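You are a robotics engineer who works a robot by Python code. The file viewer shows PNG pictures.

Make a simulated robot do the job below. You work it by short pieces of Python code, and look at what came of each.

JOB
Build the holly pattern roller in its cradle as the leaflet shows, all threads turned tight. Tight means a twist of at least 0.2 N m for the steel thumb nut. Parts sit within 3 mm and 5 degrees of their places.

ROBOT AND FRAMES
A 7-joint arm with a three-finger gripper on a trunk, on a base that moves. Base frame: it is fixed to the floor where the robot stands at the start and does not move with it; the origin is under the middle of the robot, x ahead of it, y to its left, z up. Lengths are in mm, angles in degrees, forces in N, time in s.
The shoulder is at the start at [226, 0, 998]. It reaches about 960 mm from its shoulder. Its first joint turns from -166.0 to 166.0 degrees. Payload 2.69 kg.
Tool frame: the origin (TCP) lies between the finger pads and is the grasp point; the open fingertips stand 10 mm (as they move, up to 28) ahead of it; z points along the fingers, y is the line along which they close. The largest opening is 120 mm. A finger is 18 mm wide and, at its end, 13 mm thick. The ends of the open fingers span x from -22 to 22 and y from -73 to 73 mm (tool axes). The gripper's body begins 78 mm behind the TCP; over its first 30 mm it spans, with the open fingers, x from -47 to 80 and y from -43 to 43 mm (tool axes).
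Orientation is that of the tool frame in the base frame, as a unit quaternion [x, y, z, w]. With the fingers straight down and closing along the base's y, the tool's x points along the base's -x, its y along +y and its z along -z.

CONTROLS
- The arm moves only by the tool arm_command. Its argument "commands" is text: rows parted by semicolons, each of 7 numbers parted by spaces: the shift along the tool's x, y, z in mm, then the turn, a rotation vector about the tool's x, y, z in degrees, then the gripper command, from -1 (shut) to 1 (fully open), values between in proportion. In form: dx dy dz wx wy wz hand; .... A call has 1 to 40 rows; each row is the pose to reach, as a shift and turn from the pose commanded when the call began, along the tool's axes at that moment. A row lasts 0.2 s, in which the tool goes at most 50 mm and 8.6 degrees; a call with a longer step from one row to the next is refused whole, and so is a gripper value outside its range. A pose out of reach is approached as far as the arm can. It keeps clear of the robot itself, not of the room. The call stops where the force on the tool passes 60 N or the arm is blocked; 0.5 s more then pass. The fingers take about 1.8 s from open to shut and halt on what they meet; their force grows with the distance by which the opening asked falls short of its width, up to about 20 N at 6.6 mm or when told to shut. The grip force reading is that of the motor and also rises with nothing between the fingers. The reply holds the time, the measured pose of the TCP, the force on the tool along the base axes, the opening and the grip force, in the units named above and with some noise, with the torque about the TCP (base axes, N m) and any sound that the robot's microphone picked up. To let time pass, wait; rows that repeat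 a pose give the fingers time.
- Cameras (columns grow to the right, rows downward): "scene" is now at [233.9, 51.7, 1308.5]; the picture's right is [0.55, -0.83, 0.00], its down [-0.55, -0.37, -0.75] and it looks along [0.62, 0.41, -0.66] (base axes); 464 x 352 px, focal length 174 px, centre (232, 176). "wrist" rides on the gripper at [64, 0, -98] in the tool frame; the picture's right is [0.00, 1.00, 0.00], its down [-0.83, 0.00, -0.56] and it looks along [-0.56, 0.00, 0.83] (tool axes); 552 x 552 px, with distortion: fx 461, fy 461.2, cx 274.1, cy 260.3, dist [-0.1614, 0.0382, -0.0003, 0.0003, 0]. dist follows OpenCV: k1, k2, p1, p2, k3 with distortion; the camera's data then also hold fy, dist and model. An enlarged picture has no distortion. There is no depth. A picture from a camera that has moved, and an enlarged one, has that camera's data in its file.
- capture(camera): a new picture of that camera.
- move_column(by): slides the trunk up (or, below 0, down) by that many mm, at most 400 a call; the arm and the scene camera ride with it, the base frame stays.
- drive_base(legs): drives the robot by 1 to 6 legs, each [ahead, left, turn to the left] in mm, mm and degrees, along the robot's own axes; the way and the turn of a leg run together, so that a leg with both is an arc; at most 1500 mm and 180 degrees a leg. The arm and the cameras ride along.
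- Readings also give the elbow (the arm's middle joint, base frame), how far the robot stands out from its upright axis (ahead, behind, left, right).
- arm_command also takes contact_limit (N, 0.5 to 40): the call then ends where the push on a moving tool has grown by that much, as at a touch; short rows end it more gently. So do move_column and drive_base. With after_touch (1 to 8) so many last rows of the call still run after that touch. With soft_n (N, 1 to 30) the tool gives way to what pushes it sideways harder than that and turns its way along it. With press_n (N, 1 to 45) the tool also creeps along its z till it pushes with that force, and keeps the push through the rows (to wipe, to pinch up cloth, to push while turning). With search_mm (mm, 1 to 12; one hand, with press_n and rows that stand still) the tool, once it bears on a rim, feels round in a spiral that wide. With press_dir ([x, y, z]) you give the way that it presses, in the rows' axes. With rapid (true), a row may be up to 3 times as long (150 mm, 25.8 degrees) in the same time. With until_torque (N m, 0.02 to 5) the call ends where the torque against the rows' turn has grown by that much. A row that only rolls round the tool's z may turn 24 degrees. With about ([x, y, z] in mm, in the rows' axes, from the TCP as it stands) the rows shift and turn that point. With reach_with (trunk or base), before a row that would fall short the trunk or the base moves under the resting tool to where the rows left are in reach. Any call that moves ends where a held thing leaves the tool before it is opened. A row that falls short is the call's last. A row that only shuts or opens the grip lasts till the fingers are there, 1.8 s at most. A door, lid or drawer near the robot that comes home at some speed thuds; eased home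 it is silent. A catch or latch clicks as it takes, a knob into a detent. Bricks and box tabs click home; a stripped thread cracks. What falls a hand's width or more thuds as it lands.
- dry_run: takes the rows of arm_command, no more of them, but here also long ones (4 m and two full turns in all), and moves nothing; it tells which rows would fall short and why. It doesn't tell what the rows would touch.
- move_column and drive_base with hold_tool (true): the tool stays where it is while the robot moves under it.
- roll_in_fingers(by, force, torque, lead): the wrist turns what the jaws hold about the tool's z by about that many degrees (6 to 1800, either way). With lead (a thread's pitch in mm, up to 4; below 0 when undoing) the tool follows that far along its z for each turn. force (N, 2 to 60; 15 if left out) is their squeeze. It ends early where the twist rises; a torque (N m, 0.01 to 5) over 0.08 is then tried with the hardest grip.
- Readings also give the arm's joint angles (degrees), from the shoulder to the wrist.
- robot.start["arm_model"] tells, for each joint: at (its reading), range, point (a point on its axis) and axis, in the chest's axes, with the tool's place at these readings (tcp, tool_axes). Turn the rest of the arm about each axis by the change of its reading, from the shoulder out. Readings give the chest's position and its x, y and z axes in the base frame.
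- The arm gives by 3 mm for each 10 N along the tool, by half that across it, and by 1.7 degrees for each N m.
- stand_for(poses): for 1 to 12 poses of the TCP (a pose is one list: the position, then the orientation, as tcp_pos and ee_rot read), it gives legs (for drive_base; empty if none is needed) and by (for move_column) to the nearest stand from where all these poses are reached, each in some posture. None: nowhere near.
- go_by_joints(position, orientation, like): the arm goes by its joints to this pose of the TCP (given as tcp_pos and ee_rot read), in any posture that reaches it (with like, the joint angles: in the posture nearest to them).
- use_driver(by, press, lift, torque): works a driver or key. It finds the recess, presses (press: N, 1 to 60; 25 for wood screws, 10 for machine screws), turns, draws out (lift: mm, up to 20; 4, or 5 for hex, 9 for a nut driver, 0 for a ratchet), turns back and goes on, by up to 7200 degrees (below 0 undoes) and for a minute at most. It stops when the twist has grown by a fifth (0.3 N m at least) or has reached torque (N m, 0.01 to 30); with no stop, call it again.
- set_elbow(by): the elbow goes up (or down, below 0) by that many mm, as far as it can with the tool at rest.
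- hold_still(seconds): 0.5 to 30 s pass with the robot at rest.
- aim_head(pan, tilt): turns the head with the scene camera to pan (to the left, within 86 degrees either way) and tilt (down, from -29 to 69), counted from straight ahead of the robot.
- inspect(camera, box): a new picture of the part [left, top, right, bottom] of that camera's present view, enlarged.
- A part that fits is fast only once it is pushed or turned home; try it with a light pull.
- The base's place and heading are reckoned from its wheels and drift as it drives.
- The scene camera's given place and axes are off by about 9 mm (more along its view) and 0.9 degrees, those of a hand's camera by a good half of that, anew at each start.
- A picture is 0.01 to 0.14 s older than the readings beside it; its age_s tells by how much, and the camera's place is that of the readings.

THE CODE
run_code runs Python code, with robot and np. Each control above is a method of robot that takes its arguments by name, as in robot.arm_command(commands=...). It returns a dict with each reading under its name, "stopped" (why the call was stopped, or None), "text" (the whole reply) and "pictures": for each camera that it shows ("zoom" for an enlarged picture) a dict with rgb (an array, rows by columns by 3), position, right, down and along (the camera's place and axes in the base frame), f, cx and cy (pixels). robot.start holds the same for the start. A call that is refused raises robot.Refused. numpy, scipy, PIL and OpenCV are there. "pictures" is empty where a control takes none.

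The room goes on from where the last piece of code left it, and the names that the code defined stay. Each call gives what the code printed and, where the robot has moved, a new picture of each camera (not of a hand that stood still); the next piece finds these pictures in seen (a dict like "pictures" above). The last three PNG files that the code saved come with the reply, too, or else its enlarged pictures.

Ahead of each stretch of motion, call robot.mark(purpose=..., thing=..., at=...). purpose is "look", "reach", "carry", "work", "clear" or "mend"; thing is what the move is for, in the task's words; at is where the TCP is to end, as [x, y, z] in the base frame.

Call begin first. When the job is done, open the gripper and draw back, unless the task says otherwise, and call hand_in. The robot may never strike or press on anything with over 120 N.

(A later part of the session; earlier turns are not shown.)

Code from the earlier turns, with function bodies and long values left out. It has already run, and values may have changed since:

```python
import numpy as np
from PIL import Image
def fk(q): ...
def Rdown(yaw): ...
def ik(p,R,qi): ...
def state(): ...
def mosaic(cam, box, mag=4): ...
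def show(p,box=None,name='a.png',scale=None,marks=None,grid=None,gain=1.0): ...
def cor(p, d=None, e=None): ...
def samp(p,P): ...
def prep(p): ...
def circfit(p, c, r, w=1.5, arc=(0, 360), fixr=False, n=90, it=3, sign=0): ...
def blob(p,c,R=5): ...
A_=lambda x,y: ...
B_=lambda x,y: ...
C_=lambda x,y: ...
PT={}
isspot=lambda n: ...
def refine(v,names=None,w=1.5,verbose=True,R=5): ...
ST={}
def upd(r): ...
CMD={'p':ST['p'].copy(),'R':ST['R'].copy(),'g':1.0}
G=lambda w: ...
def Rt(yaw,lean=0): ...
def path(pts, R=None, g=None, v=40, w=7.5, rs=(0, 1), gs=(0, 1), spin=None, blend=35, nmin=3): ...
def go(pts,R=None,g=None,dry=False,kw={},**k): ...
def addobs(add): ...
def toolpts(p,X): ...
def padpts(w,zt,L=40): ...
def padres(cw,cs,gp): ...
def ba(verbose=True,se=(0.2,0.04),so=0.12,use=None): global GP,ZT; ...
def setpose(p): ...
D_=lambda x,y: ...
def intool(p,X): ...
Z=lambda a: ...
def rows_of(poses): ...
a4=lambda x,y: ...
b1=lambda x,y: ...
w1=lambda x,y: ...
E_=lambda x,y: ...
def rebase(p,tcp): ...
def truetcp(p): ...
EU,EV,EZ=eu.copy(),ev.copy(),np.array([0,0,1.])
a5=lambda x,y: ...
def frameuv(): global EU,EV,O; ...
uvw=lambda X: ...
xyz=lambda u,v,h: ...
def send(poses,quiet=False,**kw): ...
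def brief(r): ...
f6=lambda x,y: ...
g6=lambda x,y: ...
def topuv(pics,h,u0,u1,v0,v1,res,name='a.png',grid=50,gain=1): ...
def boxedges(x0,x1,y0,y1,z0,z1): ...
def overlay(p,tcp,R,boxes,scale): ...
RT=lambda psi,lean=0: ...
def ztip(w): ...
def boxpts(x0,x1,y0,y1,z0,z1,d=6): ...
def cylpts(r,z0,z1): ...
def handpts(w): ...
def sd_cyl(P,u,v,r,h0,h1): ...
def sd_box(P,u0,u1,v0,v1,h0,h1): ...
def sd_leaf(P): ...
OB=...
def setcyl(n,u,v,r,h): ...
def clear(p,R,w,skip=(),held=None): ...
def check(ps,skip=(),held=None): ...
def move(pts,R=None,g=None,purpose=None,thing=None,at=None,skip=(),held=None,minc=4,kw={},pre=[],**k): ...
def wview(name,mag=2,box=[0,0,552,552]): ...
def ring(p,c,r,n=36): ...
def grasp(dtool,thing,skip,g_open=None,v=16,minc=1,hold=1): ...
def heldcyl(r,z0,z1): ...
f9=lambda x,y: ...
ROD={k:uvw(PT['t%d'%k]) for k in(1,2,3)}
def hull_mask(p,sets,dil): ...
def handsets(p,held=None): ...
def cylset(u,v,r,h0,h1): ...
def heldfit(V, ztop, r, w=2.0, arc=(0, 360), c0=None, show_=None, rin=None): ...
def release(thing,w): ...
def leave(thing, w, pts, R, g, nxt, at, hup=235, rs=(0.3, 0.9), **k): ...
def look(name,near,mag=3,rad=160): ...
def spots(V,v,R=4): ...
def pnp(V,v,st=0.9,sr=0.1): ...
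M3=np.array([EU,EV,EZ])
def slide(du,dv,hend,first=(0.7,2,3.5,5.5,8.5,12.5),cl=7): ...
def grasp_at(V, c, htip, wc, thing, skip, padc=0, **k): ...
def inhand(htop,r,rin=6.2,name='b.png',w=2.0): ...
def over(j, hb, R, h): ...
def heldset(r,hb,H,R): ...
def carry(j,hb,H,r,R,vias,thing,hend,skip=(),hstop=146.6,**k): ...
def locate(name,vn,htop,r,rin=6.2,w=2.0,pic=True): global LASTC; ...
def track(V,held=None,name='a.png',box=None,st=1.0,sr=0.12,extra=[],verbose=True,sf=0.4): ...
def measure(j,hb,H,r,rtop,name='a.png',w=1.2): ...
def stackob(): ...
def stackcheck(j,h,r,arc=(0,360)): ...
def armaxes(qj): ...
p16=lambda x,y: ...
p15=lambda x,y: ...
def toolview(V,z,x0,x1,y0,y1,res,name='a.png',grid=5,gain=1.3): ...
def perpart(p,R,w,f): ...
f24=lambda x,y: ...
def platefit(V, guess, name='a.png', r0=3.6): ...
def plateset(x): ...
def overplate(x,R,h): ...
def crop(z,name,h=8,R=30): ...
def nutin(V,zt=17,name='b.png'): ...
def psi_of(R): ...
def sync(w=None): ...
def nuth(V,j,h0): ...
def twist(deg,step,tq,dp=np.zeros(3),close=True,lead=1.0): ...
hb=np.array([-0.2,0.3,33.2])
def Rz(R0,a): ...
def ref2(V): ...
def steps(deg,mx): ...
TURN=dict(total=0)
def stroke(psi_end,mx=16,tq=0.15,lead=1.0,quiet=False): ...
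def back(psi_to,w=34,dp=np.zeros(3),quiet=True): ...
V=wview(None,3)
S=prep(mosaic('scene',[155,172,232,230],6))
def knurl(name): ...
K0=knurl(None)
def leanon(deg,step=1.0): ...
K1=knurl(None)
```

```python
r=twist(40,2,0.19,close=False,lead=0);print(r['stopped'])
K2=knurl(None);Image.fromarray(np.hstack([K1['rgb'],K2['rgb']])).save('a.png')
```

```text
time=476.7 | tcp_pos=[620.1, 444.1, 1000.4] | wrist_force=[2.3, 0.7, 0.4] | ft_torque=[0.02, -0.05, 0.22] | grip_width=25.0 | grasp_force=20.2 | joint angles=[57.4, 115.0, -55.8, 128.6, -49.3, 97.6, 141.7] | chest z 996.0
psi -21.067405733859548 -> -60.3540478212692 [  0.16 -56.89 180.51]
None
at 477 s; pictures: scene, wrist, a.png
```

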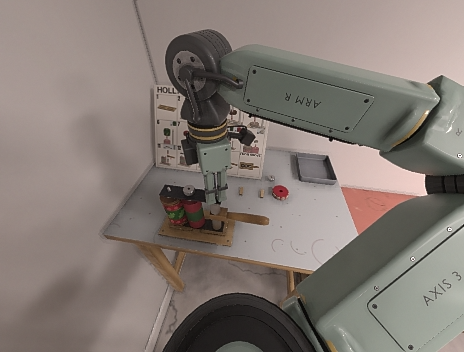

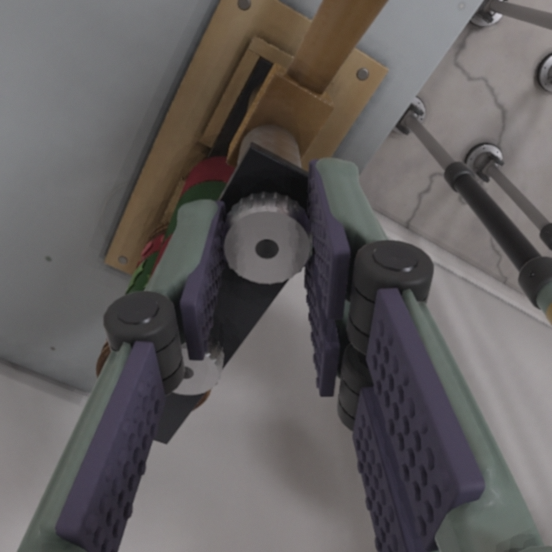

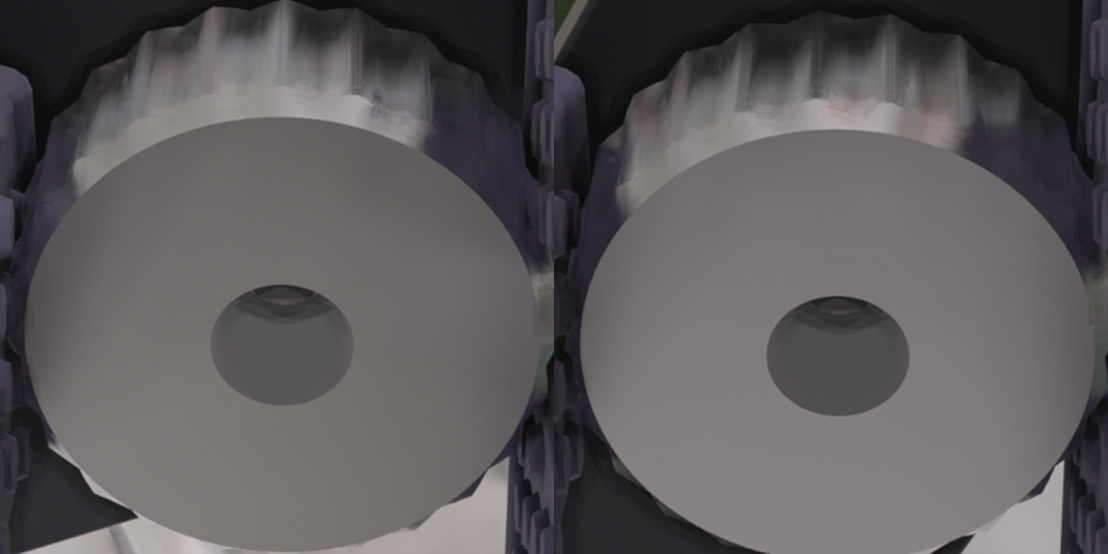

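```python
rr=robot.capture(camera='wrist');print([k for k in rr if k!='pictures']);print(rr['text'][:600])
```

```text
['stopped', 'text', 'taken']
taken
at 477 s; pictures: none, as the robot has not moved
```

```python
T_=[]
for k in range(4):
    rr=robot.hold_still(seconds=0.5);T_.append(rr['ft_torque']+[rr['grip_width']])
print(np.array(T_),np.mean(T_,0));upd(rr);print(rr['text'])
```

```text
[[ 0.   -0.04  0.15 25.  ]
 [-0.02 -0.04  0.09 25.  ]
 [ 0.02 -0.01  0.1  25.  ]
 [-0.05  0.02  0.11 25.  ]] [-0.01 -0.02  0.11 25.  ]
time: 478.8
tcp_pos: [620.2, 444.1, 1000.4]
ee_rot: [0.911, -0.412, 0.0, -0.001]
wrist_force: [0.3, -1.1, 0.3]
mean force: [1.44, -0.55, -0.41]
ft_torque: [-0.05, 0.02, 0.11]
grip_width: 25.0
grasp_force: 20.0
joint angles: [57.4, 115.1, -55.9, 128.5, -49.3, 97.6, 141.8]
elbow: [613.2, 91.3, 1163.2]
trunk travel left (down, up): [-571.0, 42.0]
robot x, y, heading: [147.7, 253.4, 11.3]
stands out: [553.0, 306.0, 306.0, 314.0]
chest position: [271.6, 277.2, 995.9]
chest axes: [[0.9803, 0.1976, -0.0001], [-0.1976, 0.9803, 0.0], [0.0001, 0.0, 1.0]]
head pan, tilt: [10.0, 45.1]
at 479 s; pictures: scene, wrist
```

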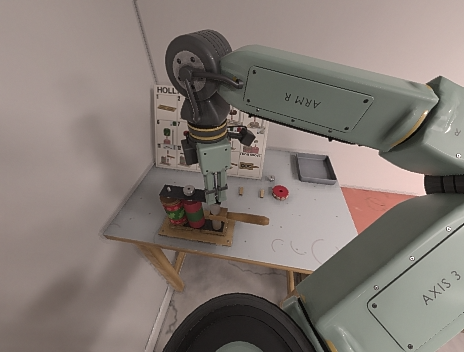

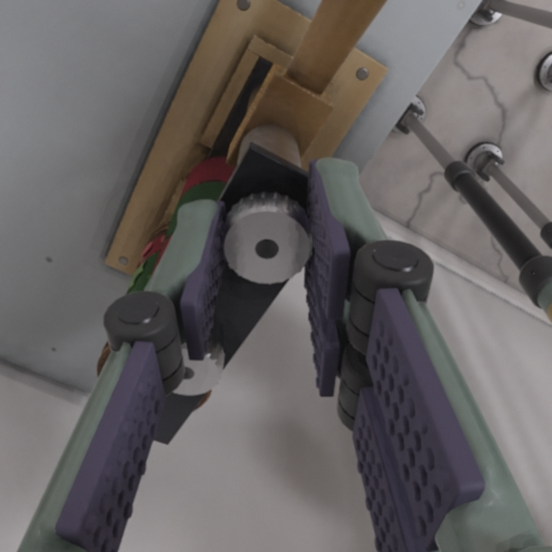

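```python
CMD['psi']=psi_of(CMD['R']);print(CMD['psi'],uvw(CMD['p']))
robot.mark(purpose='work',thing='steel thumb nut',at=CMD['p'].round(1).tolist())
r=back(140,dp=-0.3*EU,quiet=False)
Ka=wview(None,3,[60,30,490,460])
r=stroke(50,mx=4,tq=0.28,lead=0)
Kb=wview(None,3,[60,30,490,460])
def ridges(V,ctr):
    # phase of the 24 knurl ridges in the table frame, from the top's outline
    q=cor(V);c,rf,m,sh=circfit(q,ctr,3.38,1.5);c,rf,m,sh=circfit(q,c,rf,0.5);return c
Image.fromarray(np.hstack([show(K,[380,300,900,760],None,1.1,gain=1.3) for K in (Ka,Kb)])).save('a.png')
```

```text
-61.06737577289928 [ -0.24 -55.88 181.91]
time=481.9 | tcp_pos=[618.6, 444.6, 1001.7] | wrist_force=[-0.1, -0.5, -0.3] | ft_torque=[0.03, 0.04, 0.01] | grip_width=34.2 | grasp_force=0.0 | joint angles=[52.9, 109.4, -54.1, 128.3, -51.6, 103.1, -54.5] | chest z 993.4
time=488.6 | tcp_pos=[618.6, 445.0, 1002.0] | wrist_force=[1.2, 0.8, 1.0] | ft_torque=[0.02, -0.01, -0.11] | grip_width=25.6 | grasp_force=19.9 | joint angles=[56.1, 113.4, -55.2, 128.4, -49.9, 99.0, -1.2] | chest z 993.7 stopped in row 17: the torque grew by the amount asked; the commanded pose is now the measured one
  turned 56 total 1505 tcp [ -1.12 -55.69 182.11] cmd [ -1.12 -55.69 182.11] stopped in row 17: the torque grew by the amount asked; the commanded pose is now the measured one
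at 489 s; pictures: scene, wrist, a.png
```

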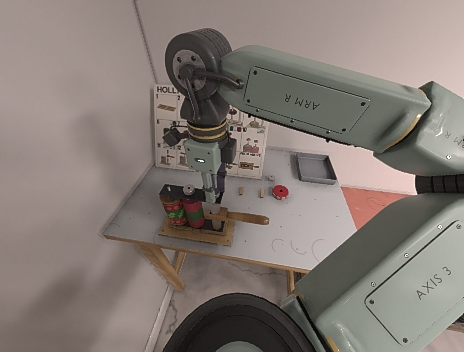

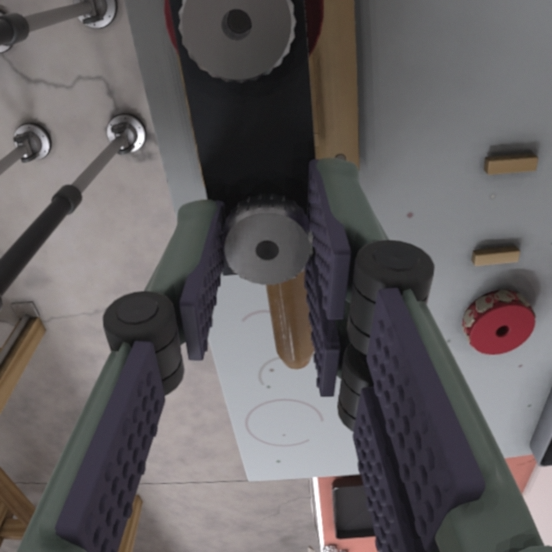

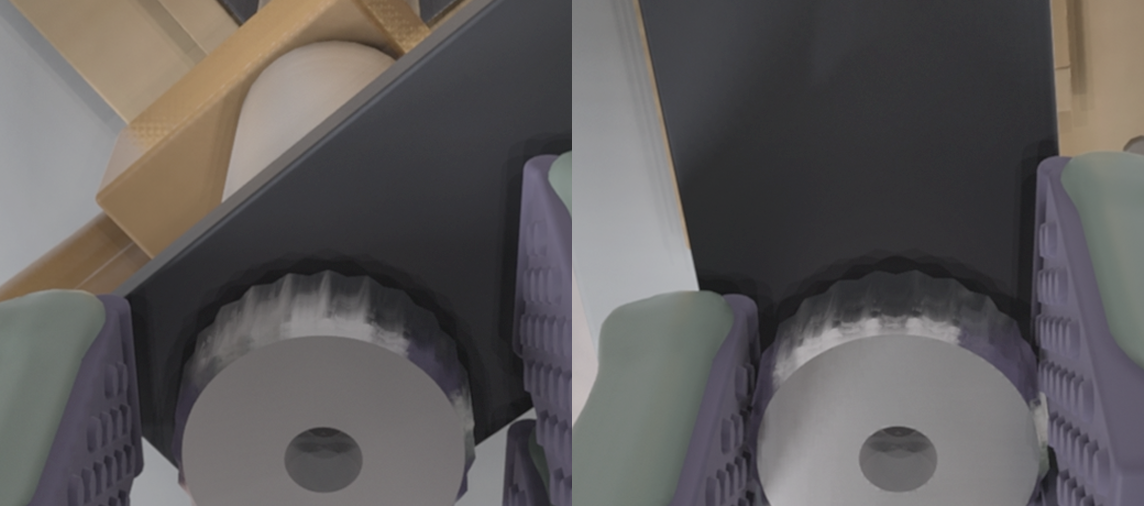

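```python
OB['n3']=lambda P:sd_cyl(P,ROD[3][0],ROD[3][1],13,148,165)
nb=uvw(PT['nutB']);u0=uvw(CMD['p'])
pts=[xyz(u0[0],u0[1],226),xyz(110,-150,205),xyz(nb[0]-4,nb[1]-3,135),xyz(nb[0],nb[1],62)]
g0=CMD['g'];CMD['g']=G(38);ps=path(pts,RT(88),G(38),v=46,blend=30,rs=(0.2,0.85))
for p,R,g in ps:print(uvw(p),clear(p,R,38))
print([(psi,clear(xyz(nb[0],nb[1],33),RT(psi),38,['nutB'])) for psi in (80,84,88,92,96)]);CMD['g']=g0
release('steel thumb nut',38)
r=move(pts,RT(88),G(38),'reach','steel thumb nut',xyz(nb[0],nb[1],33),minc=3,v=46,blend=30,rs=(0.2,0.85))
c,V=locate('nutB','N4',16,12.3,rin=3.38,w=2.0)
```

```text
[ -1.12 -55.69 189.39] (5.4, 'n3')
[  0.96 -57.45 210.86] (18.4, 'n3')
[ 25.21 -78.03 221.03] (27.9, 'n3')
[  58.16 -106.    214.8 ] (39.8, 'n3')
[  91.13 -133.94  208.49] (70.8, 'top')
[ 124.8  -158.29  195.54] (106.2, 'top')
[ 158.23 -177.66  175.19] (81.9, 'leaf')
[ 191.61 -196.81  154.55] (43.5, 'leaf')
[ 220.03 -212.33  126.66] (18.1, 'leaf')
[ 225.65 -213.14   91.05] (15.4, 'leaf')
[ 226.84 -212.24   69.26] (14.2, 'leaf')
[ 227.24 -211.94   62.  ] (13.7, 'leaf')
[(80, (11.7, 'leaf')), (84, (15.0, 'leaf')), (88, (12.3, 'leaf')), (92, (9.4, 'leaf')), (96, (6.6, 'leaf'))]
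time=489.4 | tcp_pos=[618.5, 445.1, 1002.0] | wrist_force=[0.8, 0.9, 0.6] | mean force=[0.51, 0.2, 0.17] | ft_torque=[0.01, 0.02, 0.01] | grip_width=38.4 | grasp_force=0.1 | joint angles=[56.1, 113.5, -55.3, 128.4, -49.9, 99.0, -1.3] | chest z 993.7
rows 12 clearance (5.4, 'n3', 0)
time=492.2 | tcp_pos=[873.3, 338.8, 879.2] | wrist_force=[0.8, -0.3, -0.6] | ft_torque=[0.02, 0.02, -0.04] | grip_width=38.4 | grasp_force=0.1 | joint angles=[57.5, 101.4, -82.0, 99.5, -77.5, 96.1, -45.3] | chest z 994.9
spots [('s5', [0.9, -1.0]), ('s6', [1.4, 0.4]), ('s7', [1.0, -0.3])]
e [-1.15 -0.42  0.64 -0.04 -0.01  0.05]
nutB [ 226.64 -212.04   16.  ] off map [-0.57 -0.22] r 12.26 0.99 bore [-0.02 -0.  ] 3.38 1.0 in tool [ 0.34  1.1  44.38]
at 492 s; pictures: scene, wrist, b.png
```

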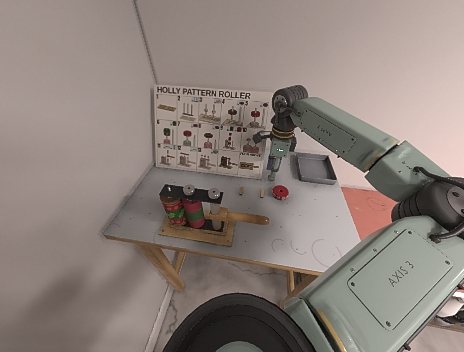

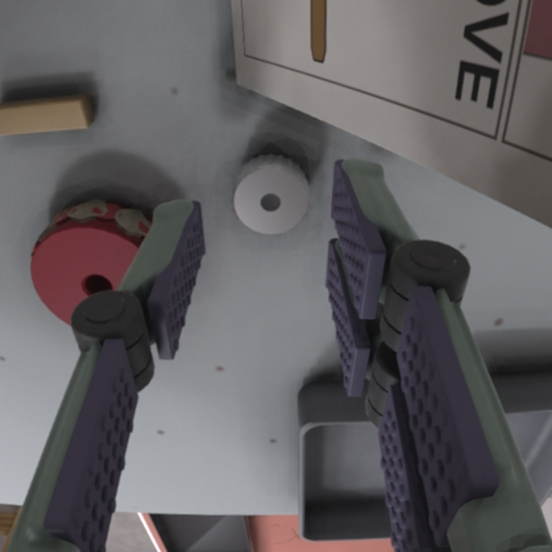

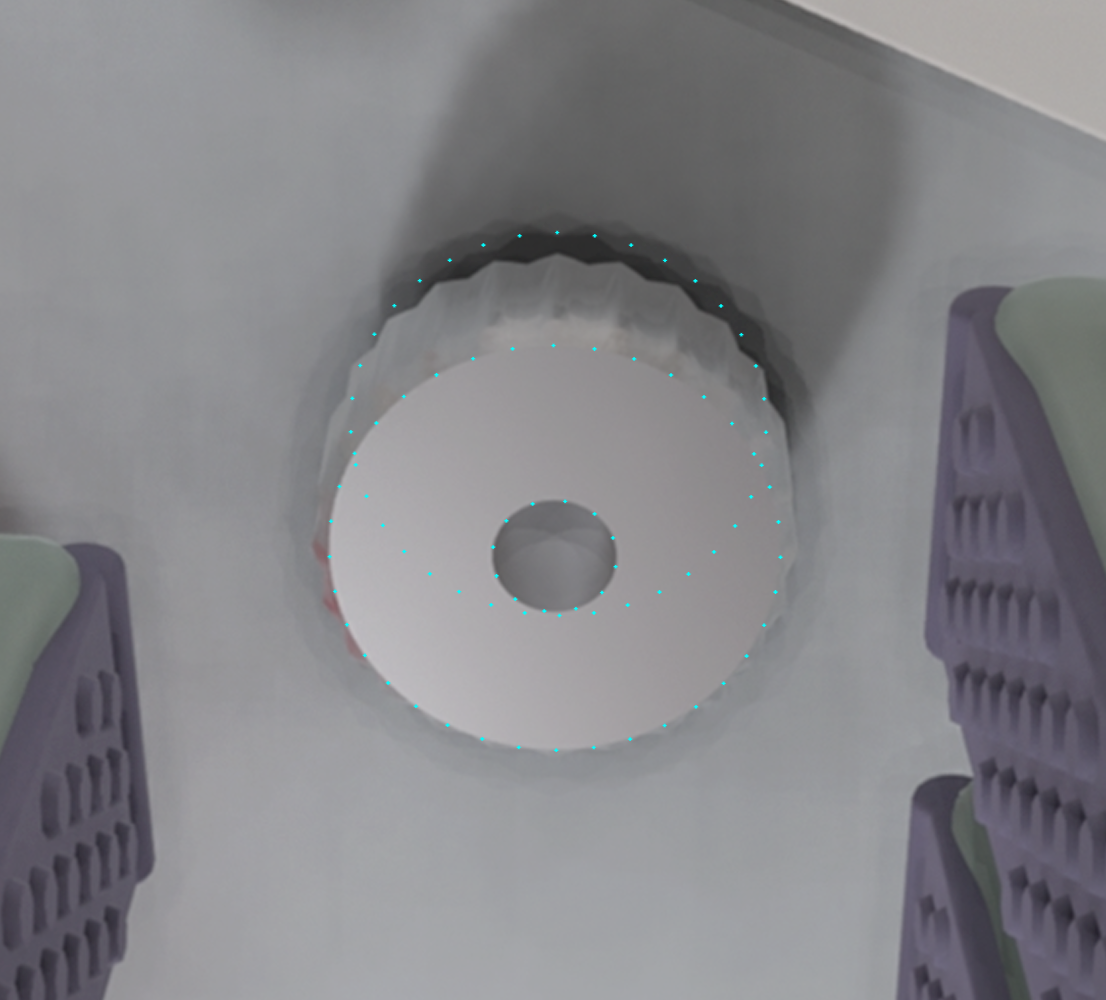

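```python
r=grasp_at(V,c,5.0,26,'steel thumb nut',['nutB'])
V=wview('N5',3);spots(V,'N5');pnp(V,'N5');t,R=truetcp(V);c,c2=nutin(V,17.3)
OB.pop('nutB',None)
```

```text
arm err [-1.58 -0.2  -1.62] move [ -0.05  -0.03 -28.43]
clearance (12.3, 'leaf', 2)
time=493.9 | tcp_pos=[874.1, 338.5, 852.1] | wrist_force=[-0.3, 0.4, -0.3] | mean force=[0.23, 0.17, -0.35] | ft_torque=[0.02, 0.01, 0.01] | grip_width=24.7 | grasp_force=19.4 | joint angles=[57.5, 99.5, -84.3, 100.5, -79.7, 94.0, -44.9] | chest z 994.9
spots [('s5', [0.6, -0.4]), ('s6', [1.0, -0.3]), ('s7', [0.7, -0.8]), ('s9', [0.7, -0.3])]
e [-0.64 -0.46 -0.37 -0.    0.   -0.01]
tcp [ 226.32 -211.77   33.21] top in tool [-0.33  0.47 17.3 ] r 12.24 0.99 bore [-0.32  0.47 17.3 ] 3.38 1.0 bore uvw [ 226.75 -212.16   15.91]
at 494 s; pictures: scene, wrist, b.png
```

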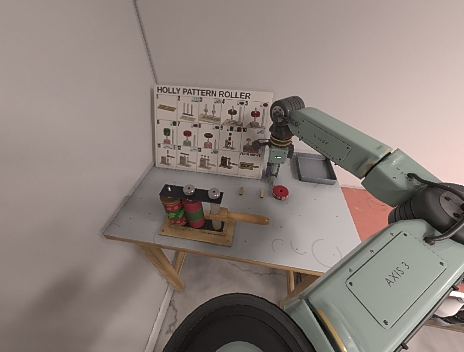

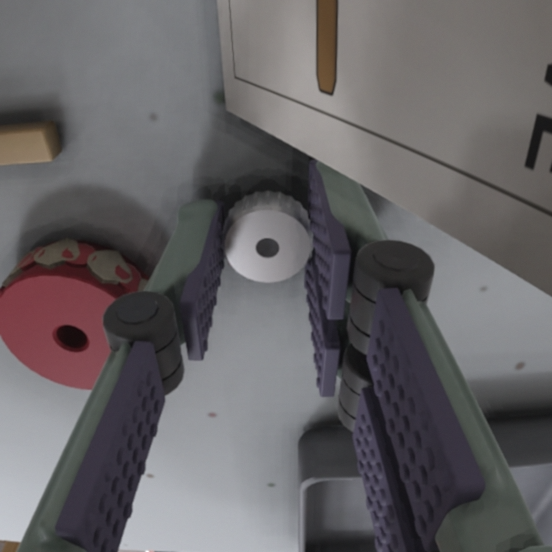

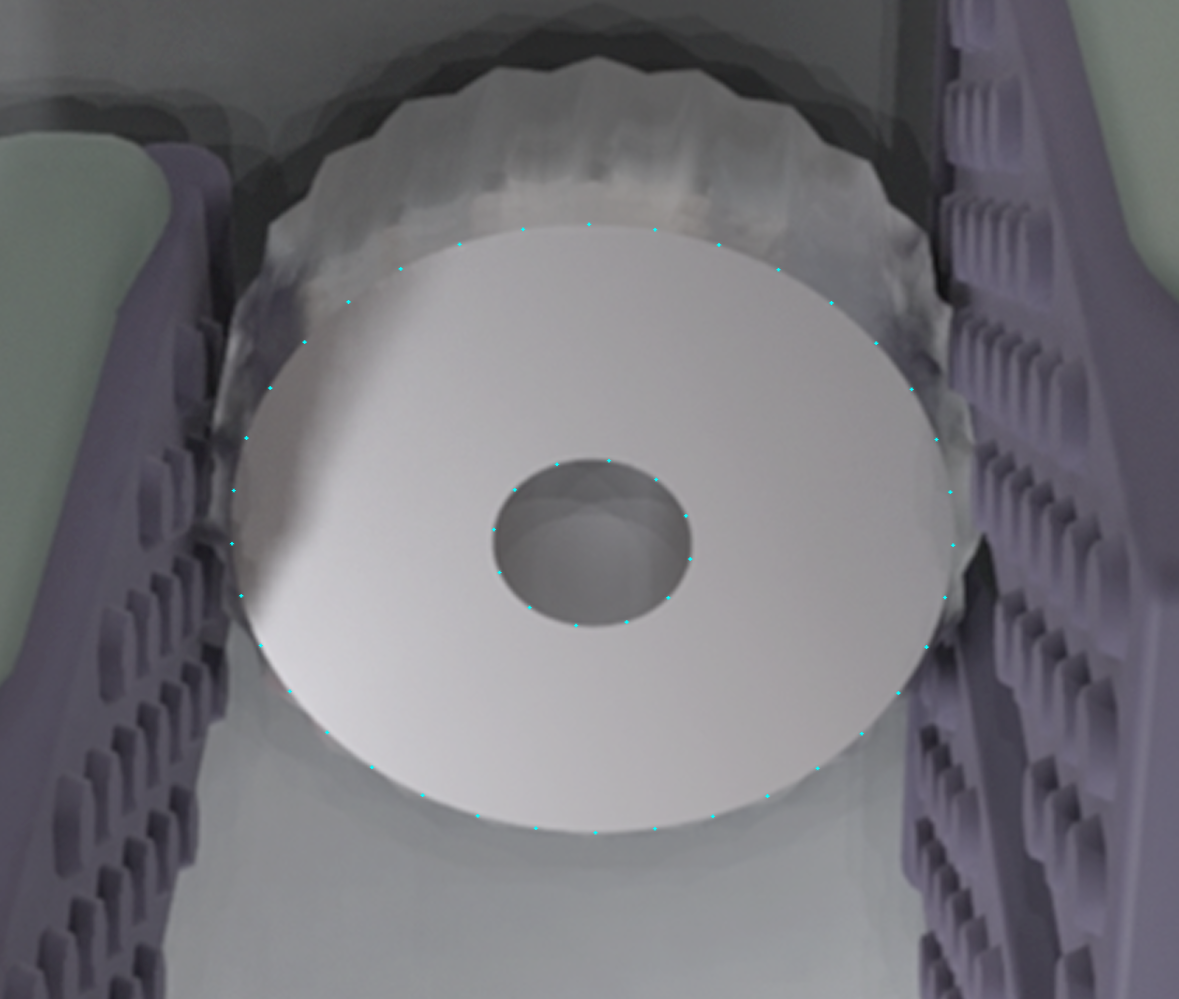

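```python
hb=np.array([-0.3,0.45,33.2]);hsn=heldset(13,hb,16,RT(88))
S=prep(mosaic('scene',[155,172,232,230],6));S['e']=np.zeros(6);qs=cor(S)
for j in (2,3):
    cb,rb,m,sb=circfit(qs,xyz(*ROD[j][:2],164.7),3.38,2.0);cb,rb,m,sb=circfit(qs,cb,3.38,0.6);print(j,uvw(cb),round(rb,2),sb)
show(S,None,'c.png',None,gain=1.3)
Rn=RT(225);hv=over(1,hb,Rn,163)
pts=[xyz(nb[0]-2,nb[1]-2,85),xyz(160,-185,175),xyz(55,-10,228),hv+[0,0,22],hv]
ps=path(pts,Rn,None,v=42,blend=50,rs=(0.2,0.95),w=8.4,spin=137)
ex=[(hv-11*EZ,Rz(Rn,a),-1) for a in (0,24,60,100,140,175,100,0,-30)]
print(len(ps),check(ps,['t1'],hsn),robot.dry_run(commands=rows_of(ps+ex))['text'])
r=move(pts,Rn,None,'carry','steel thumb nut',over(1,hb,Rn,153),skip=['t1'],held=hsn,minc=8,v=42,blend=50,rs=(0.2,0.95),w=8.4,spin=137)
V=wview(None,3);e=track(V,hsn,name='a.png');c,c2=nutin(V,17.3);n2=ref2(V)
```

```text
2 [  0.33   4.38 164.7 ] 3.32 1.0
3 [ -0.12 -55.74 164.7 ] 3.31 1.0
26 (12.4, 'leaf', 0) every row is in reach
rows 26 clearance (12.4, 'leaf', 0)
time=499.3 | tcp_pos=[595.6, 553.8, 1015.5] | wrist_force=[0.1, -0.7, 0.0] | ft_torque=[-0.01, 0.02, 0.02] | grip_width=24.7 | grasp_force=20.0 | joint angles=[28.0, 108.8, -57.7, 118.7, -56.6, 106.8, -124.4] | chest z 995.1
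e [ 0.64  0.62 -0.23  0.04 -0.06 -0.01] frame [0.01 0.04 0.  ] n 112 inl 0.79 {'bu-1': -0.02, 'bu1': 0.11, 'bv1': -0.02, 'iu-1': 0.09, 'iu1': -0.57, 'rod2t-1': -0.02, 'rod2t1': 0.08, 'rodtip2': 0.07, 'scrFL': -0.13}
tcp [ -0.29  56.36 196.61] top in tool [-0.4   0.46 17.3 ] r 12.26 0.97 bore [-0.35  0.46 17.3 ] 3.38 1.0 bore uvw [ -0.39  56.94 179.31]
nut2 [  0.09   4.06 164.7 ] 3.37 1.0
at 499 s; pictures: scene, wrist, c.png, a.png, b.png
```

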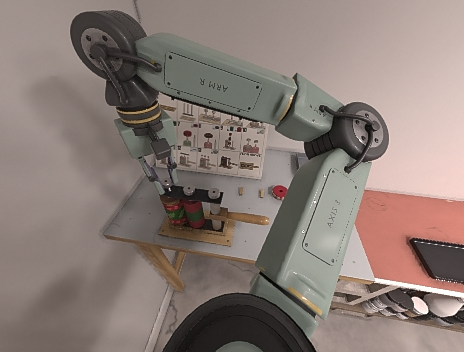

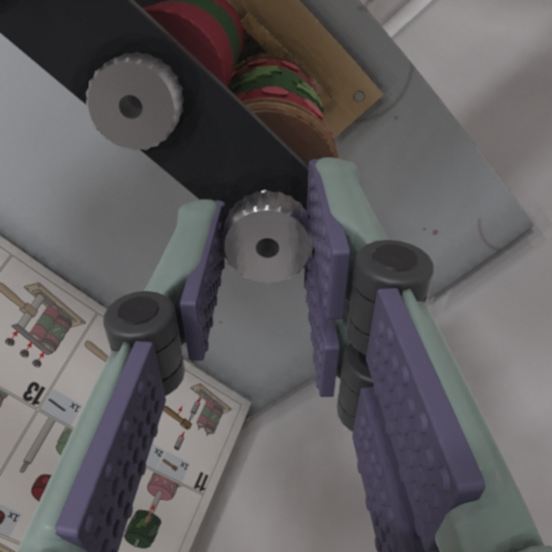

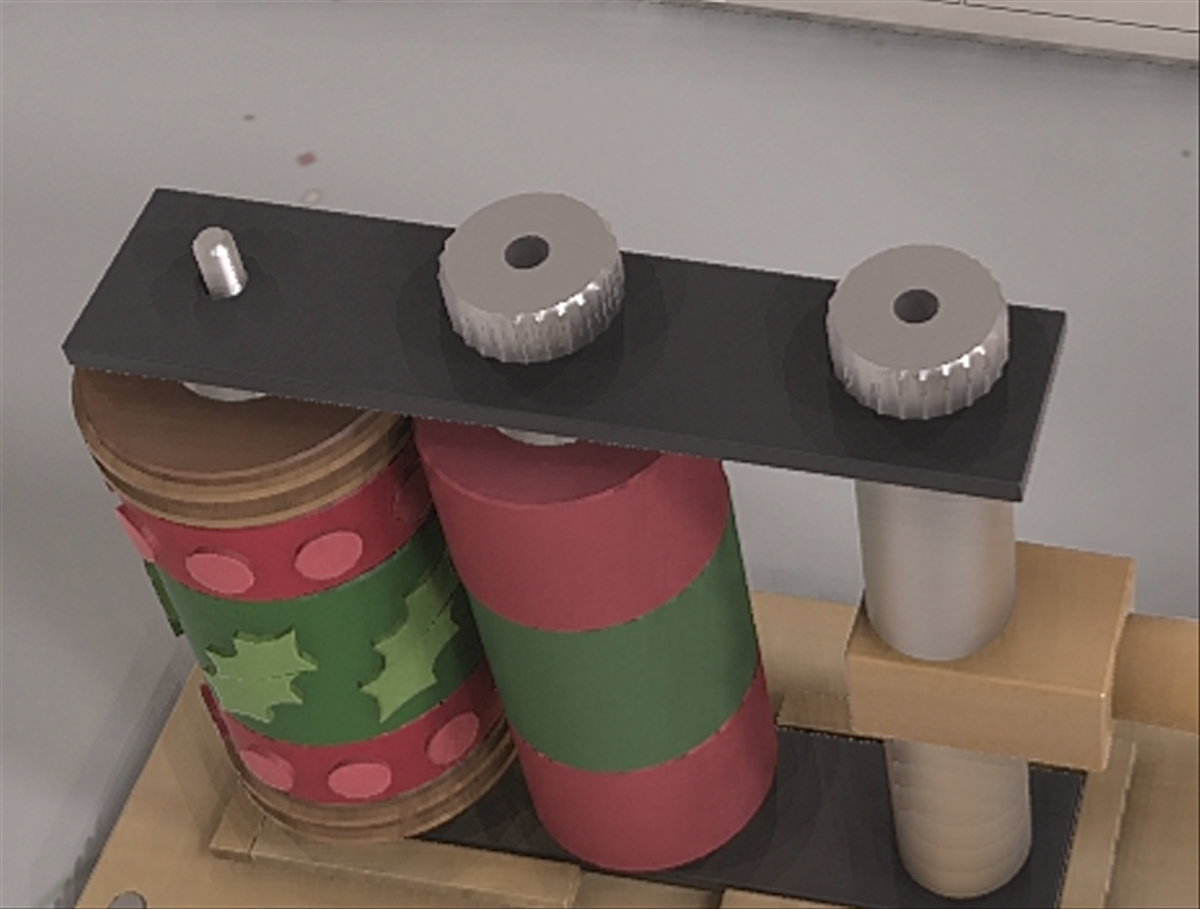

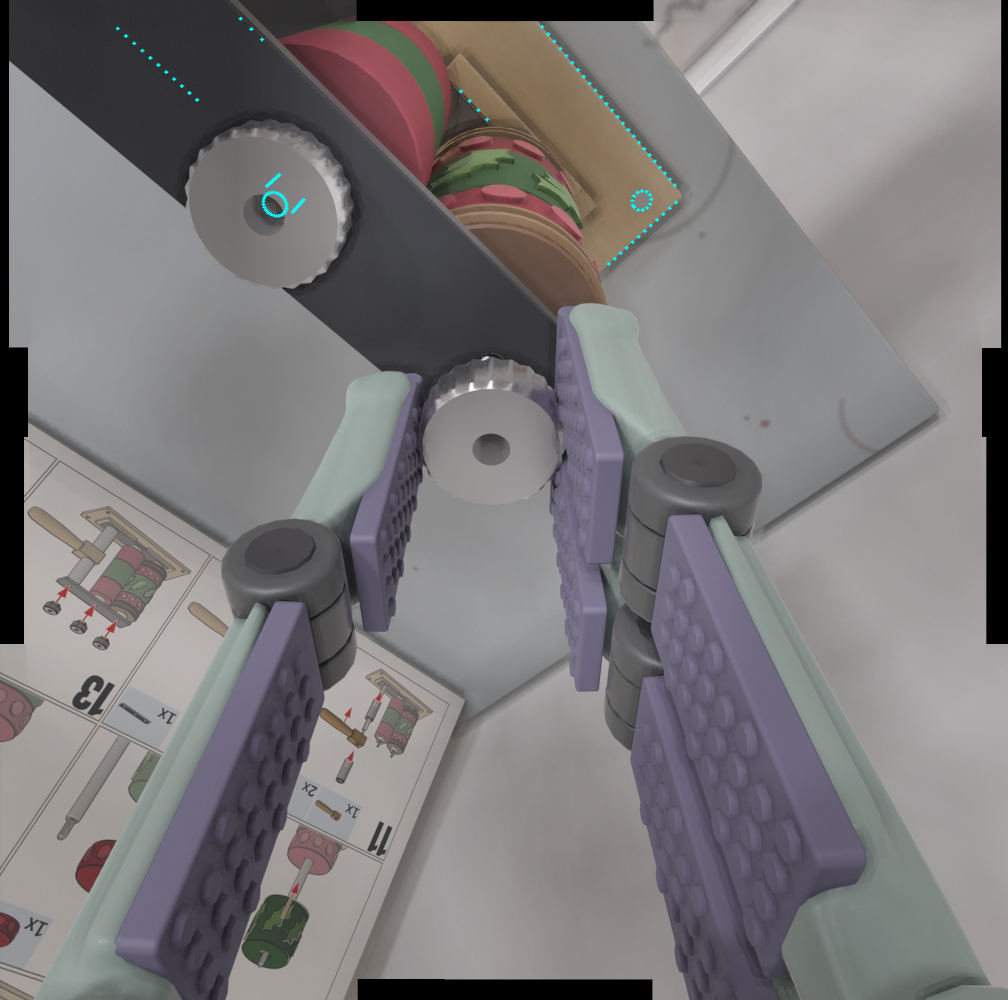

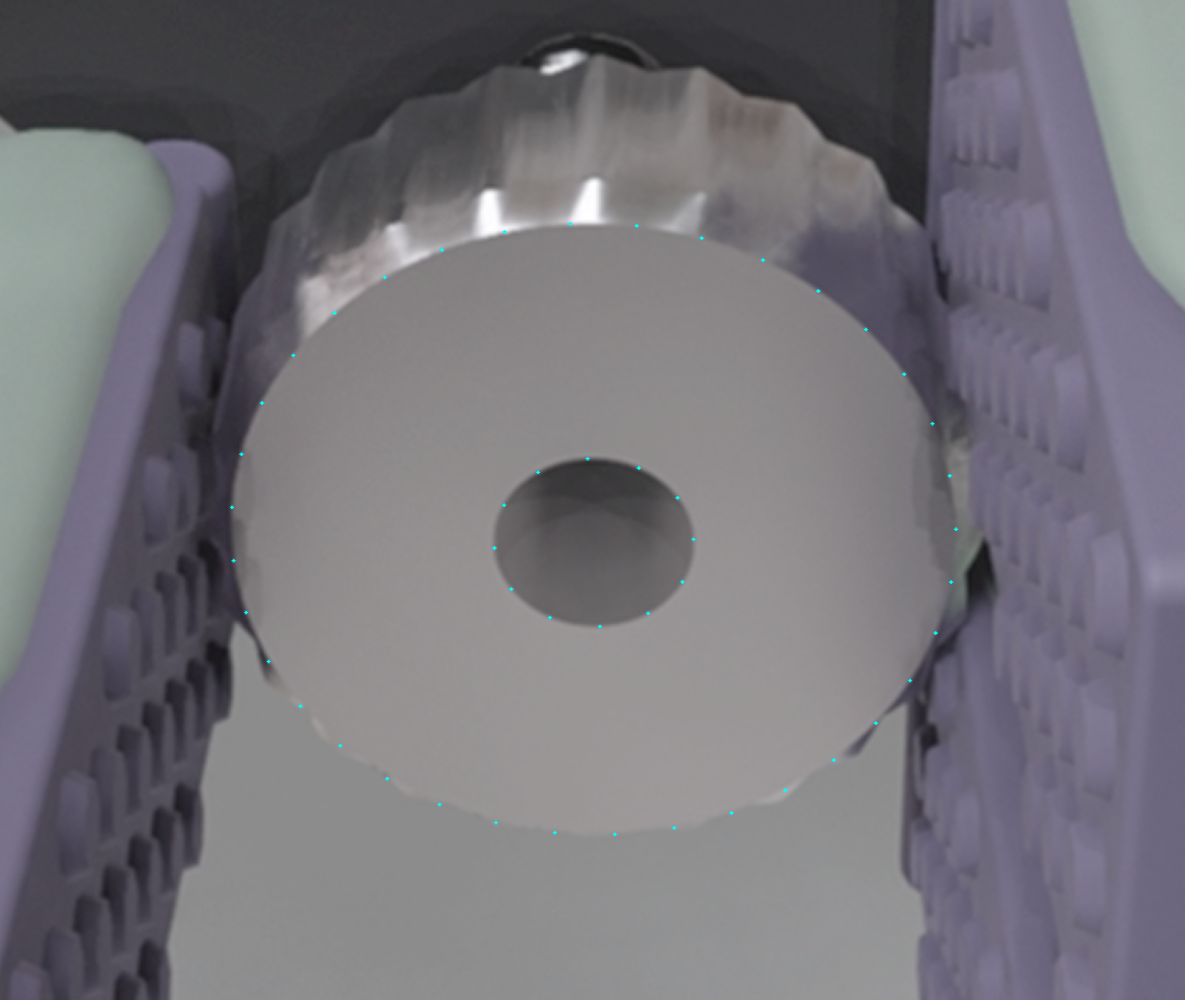

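```python
t,R=truetcp(V);print(M3@(t-CMD['p']))
p1=CMD['p']+0.75*EU-0.7*EV;R=CMD['R'].copy()
robot.mark(purpose='carry',thing='steel thumb nut',at=(p1-11*EZ).round(1).tolist())
r=send([(p1-x*EZ,R,-1) for x in (1.2,2.6,4,5.5,7,8.5,9.8,11,12,13)],contact_limit=4)
print(uvw(CMD['p']),uvw(ST['p']))
V=wview(None,3);e=track(V,hsn,name=None);c,c2=nutin(V,17.3);ref2(V)
S=prep(mosaic('scene',[155,172,232,230],6));show(S,None,'a.png',None,gain=1.3)
```

```text
[-0.54  0.87  0.41]
time=501.8 | tcp_pos=[597.0, 553.7, 1006.0] | wrist_force=[0.3, 0.2, 0.9] | ft_torque=[0.04, -0.05, 0.01] | grip_width=24.7 | grasp_force=20.4 | joint angles=[28.3, 107.9, -58.6, 119.9, -57.7, 106.1, -124.2] | chest z 995.1 stopped in row 10: the force on the tool changed by as much as was asked; the commanded pose now lies on the row's line, as far along as the tool got
[  0.99  54.79 186.11] [  0.53  55.12 186.11]
e [ 0.49  0.15  0.38  0.03 -0.02  0.  ] frame [ 0.1  -0.06  0.  ] n 111 inl 0.79 {'bu-1': 0.01, 'bu1': -0.01, 'bv1': -0.01, 'iu-1': 0.14, 'iu1': 0.47, 'rod2t-1': 0.15, 'rod2t1': 0.37, 'rodtip2': 0.01, 'scrFL': -0.13}
tcp [  0.75  55.53 185.91] top in tool [-0.35  0.48 17.3 ] r 12.27 0.97 bore [-0.31  0.49 17.3 ] 3.39 1.0 bore uvw [  0.63  56.1  168.61]
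nut2 [  0.26   3.93 164.7 ] 3.38 1.0
at 502 s; pictures: scene, wrist, b.png, a.png
```

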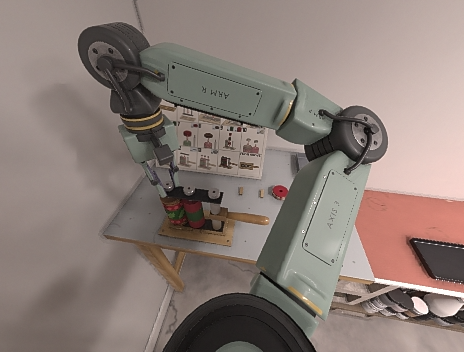

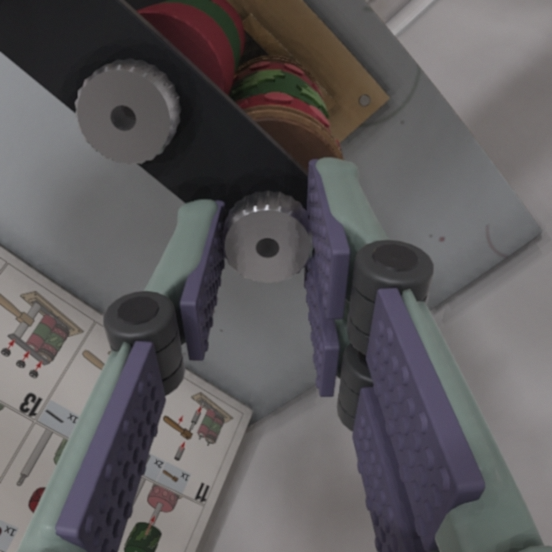

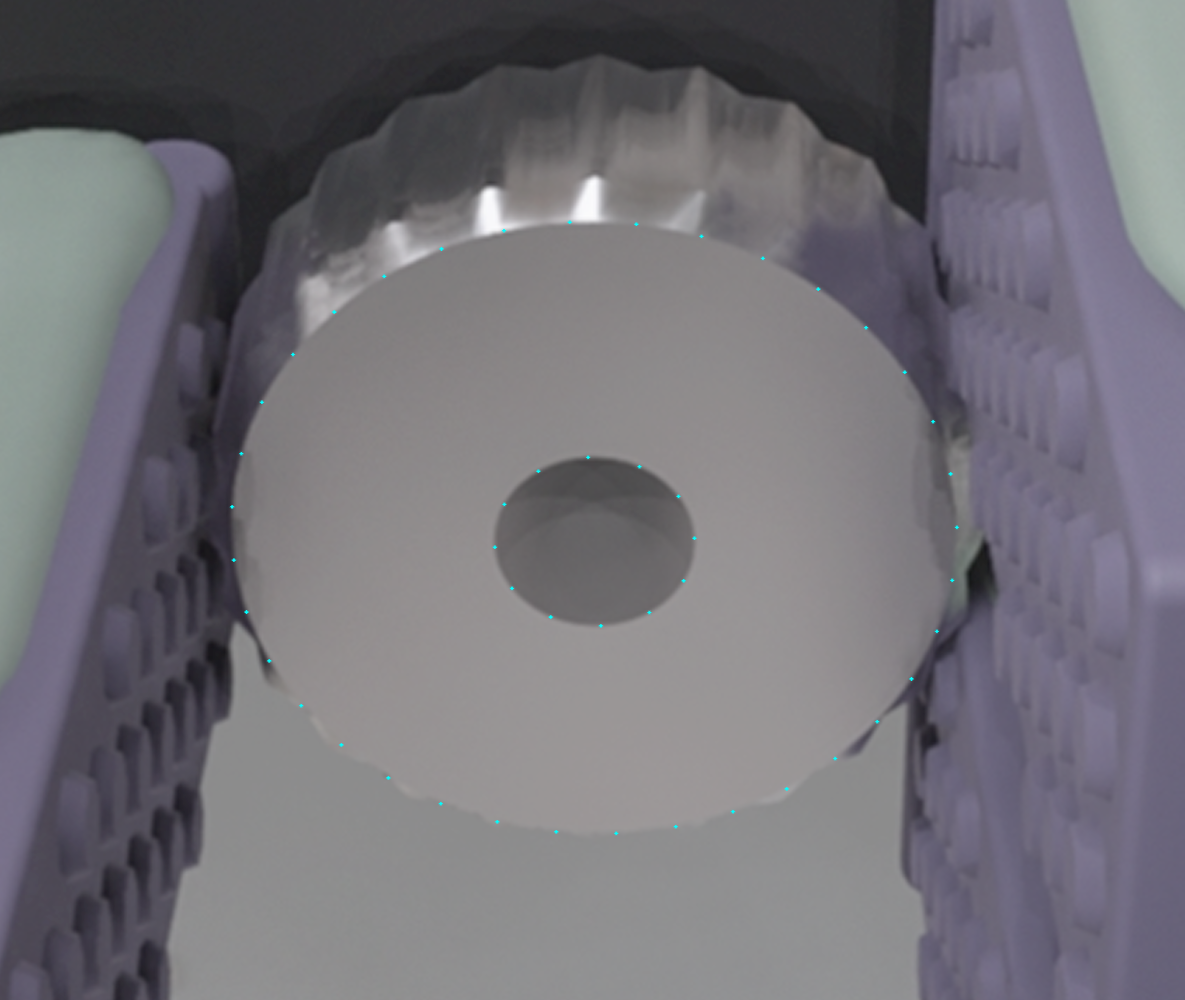

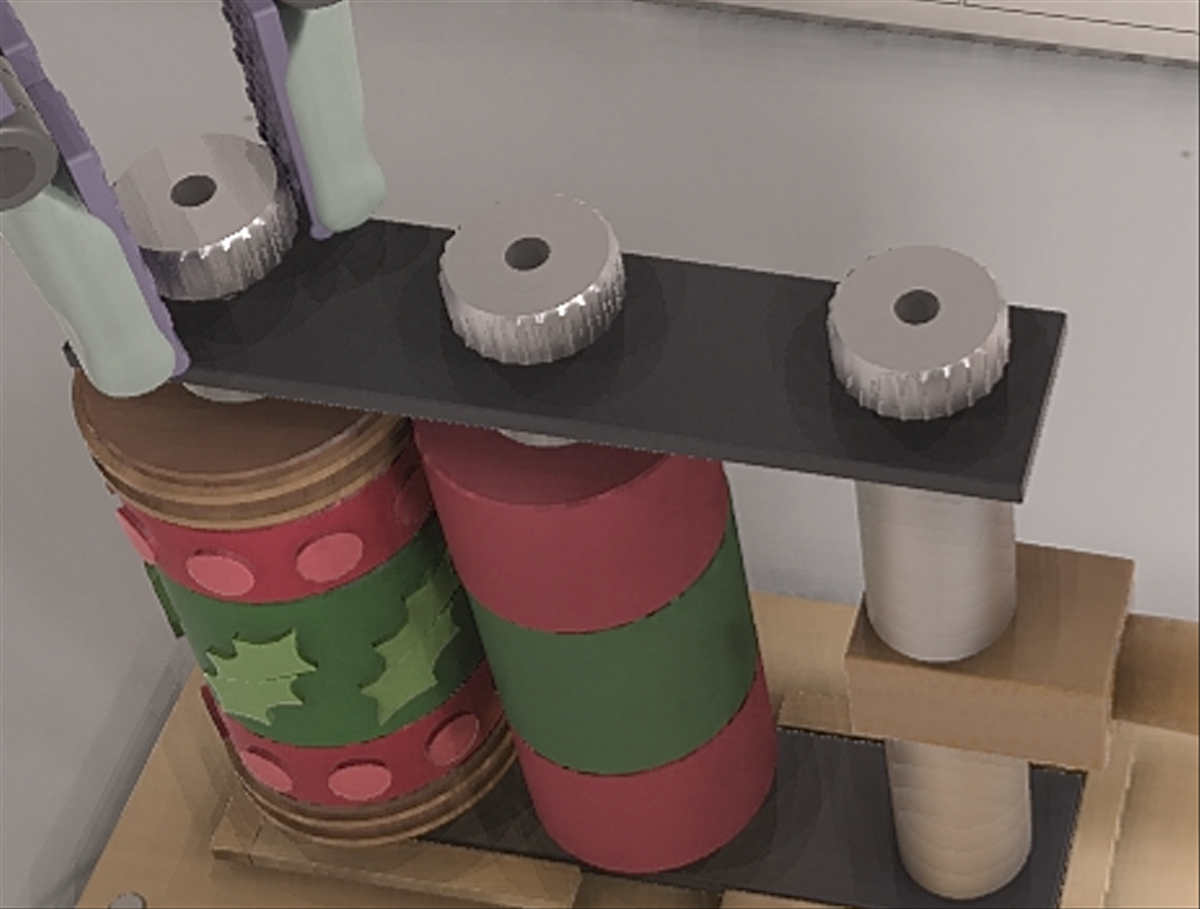

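```python
CMD['psi']=225.;TURN['total']=0
print([(psi,clear(CMD['p']-4*EZ,RT(psi),34,['t1','t2','top'])) for psi in (255,225,180,135,90,70,55,50)])
robot.mark(purpose='work',thing='steel thumb nut',at=(CMD['p']-4*EZ).round(1).tolist())
r=stroke(52)
for k in range(2):
    if r['stopped']:break
    back(255,dp=0.4*EV if k==0 else np.zeros(3));r=stroke(52)
V=wview(None,3);e=track(V,heldset(13,hb,16,CMD['R']),name=None);c,c2=nutin(V,17.3)
S=prep(mosaic('scene',[150,172,227,230],6));show(S,None,'a.png',None,gain=1.3)
```

```text
[(255, (12.7, 'st1_6')), (225, (12.7, 'st1_6')), (180, (7.3, 'n2')), (135, (13.0, 'st1_6')), (90, (12.7, 'st1_6')), (70, (12.6, 'st1_6')), (55, (7.2, 'n2')), (50, (4.6, 'n2'))]
time=504.6 | tcp_pos=[596.7, 554.2, 1005.6] | wrist_force=[-1.1, 2.4, -0.7] | ft_torque=[0.08, 0.0, 0.05] | grip_width=24.7 | grasp_force=20.4 | joint angles=[33.1, 115.4, -61.8, 120.0, -53.7, 98.7, 43.8] | chest z 994.8
  turned 173 total 173 tcp [  0.34  55.67 185.71] cmd [  0.99  54.79 185.63] 
time=511.5 | tcp_pos=[596.3, 554.0, 1004.8] | wrist_force=[-1.8, -1.0, -0.1] | ft_torque=[-0.05, 0.1, -0.03] | grip_width=25.1 | grasp_force=20.1 | joint angles=[32.8, 115.2, -62.0, 119.7, -53.6, 99.1, 43.3] | chest z 993.3
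  turned 203 total 376 tcp [ -0.09  55.56 184.91] cmd [  0.99  55.19 185.07] 
time=518.6 | tcp_pos=[596.5, 554.5, 1003.5] | wrist_force=[2.2, 0.3, 0.7] | ft_torque=[0.05, -0.12, 0.03] | grip_width=25.5 | grasp_force=19.3 | joint angles=[32.6, 114.7, -61.8, 120.2, -54.3, 99.1, 44.0] | chest z 995.9
  turned 203 total 579 tcp [  0.21  56.01 183.61] cmd [  0.99  55.19 184.5 ] 
e [-0.51 -0.62 -0.07 -0.03  0.   -0.02] frame [0. 0. 0.] n 156 inl 0.93 {'bu-1': 0.09, 'bu1': -0.02, 'bv-1': -0.01, 'bv1': -0.02, 'gap1': 0.42, 'iu1': 0.01, 'scrBL': -0.22, 'scrBR': -0.07, 'scrFL': -0.02}
tcp [  0.72  56.22 183.92] top in tool [-1.24  0.02 17.3 ] r 12.32 0.99 bore [-1.24  0.02 17.3 ] 3.39 1.0 bore uvw [ -0.06  55.26 166.62]
at 519 s; pictures: scene, wrist, b.png, a.png
```

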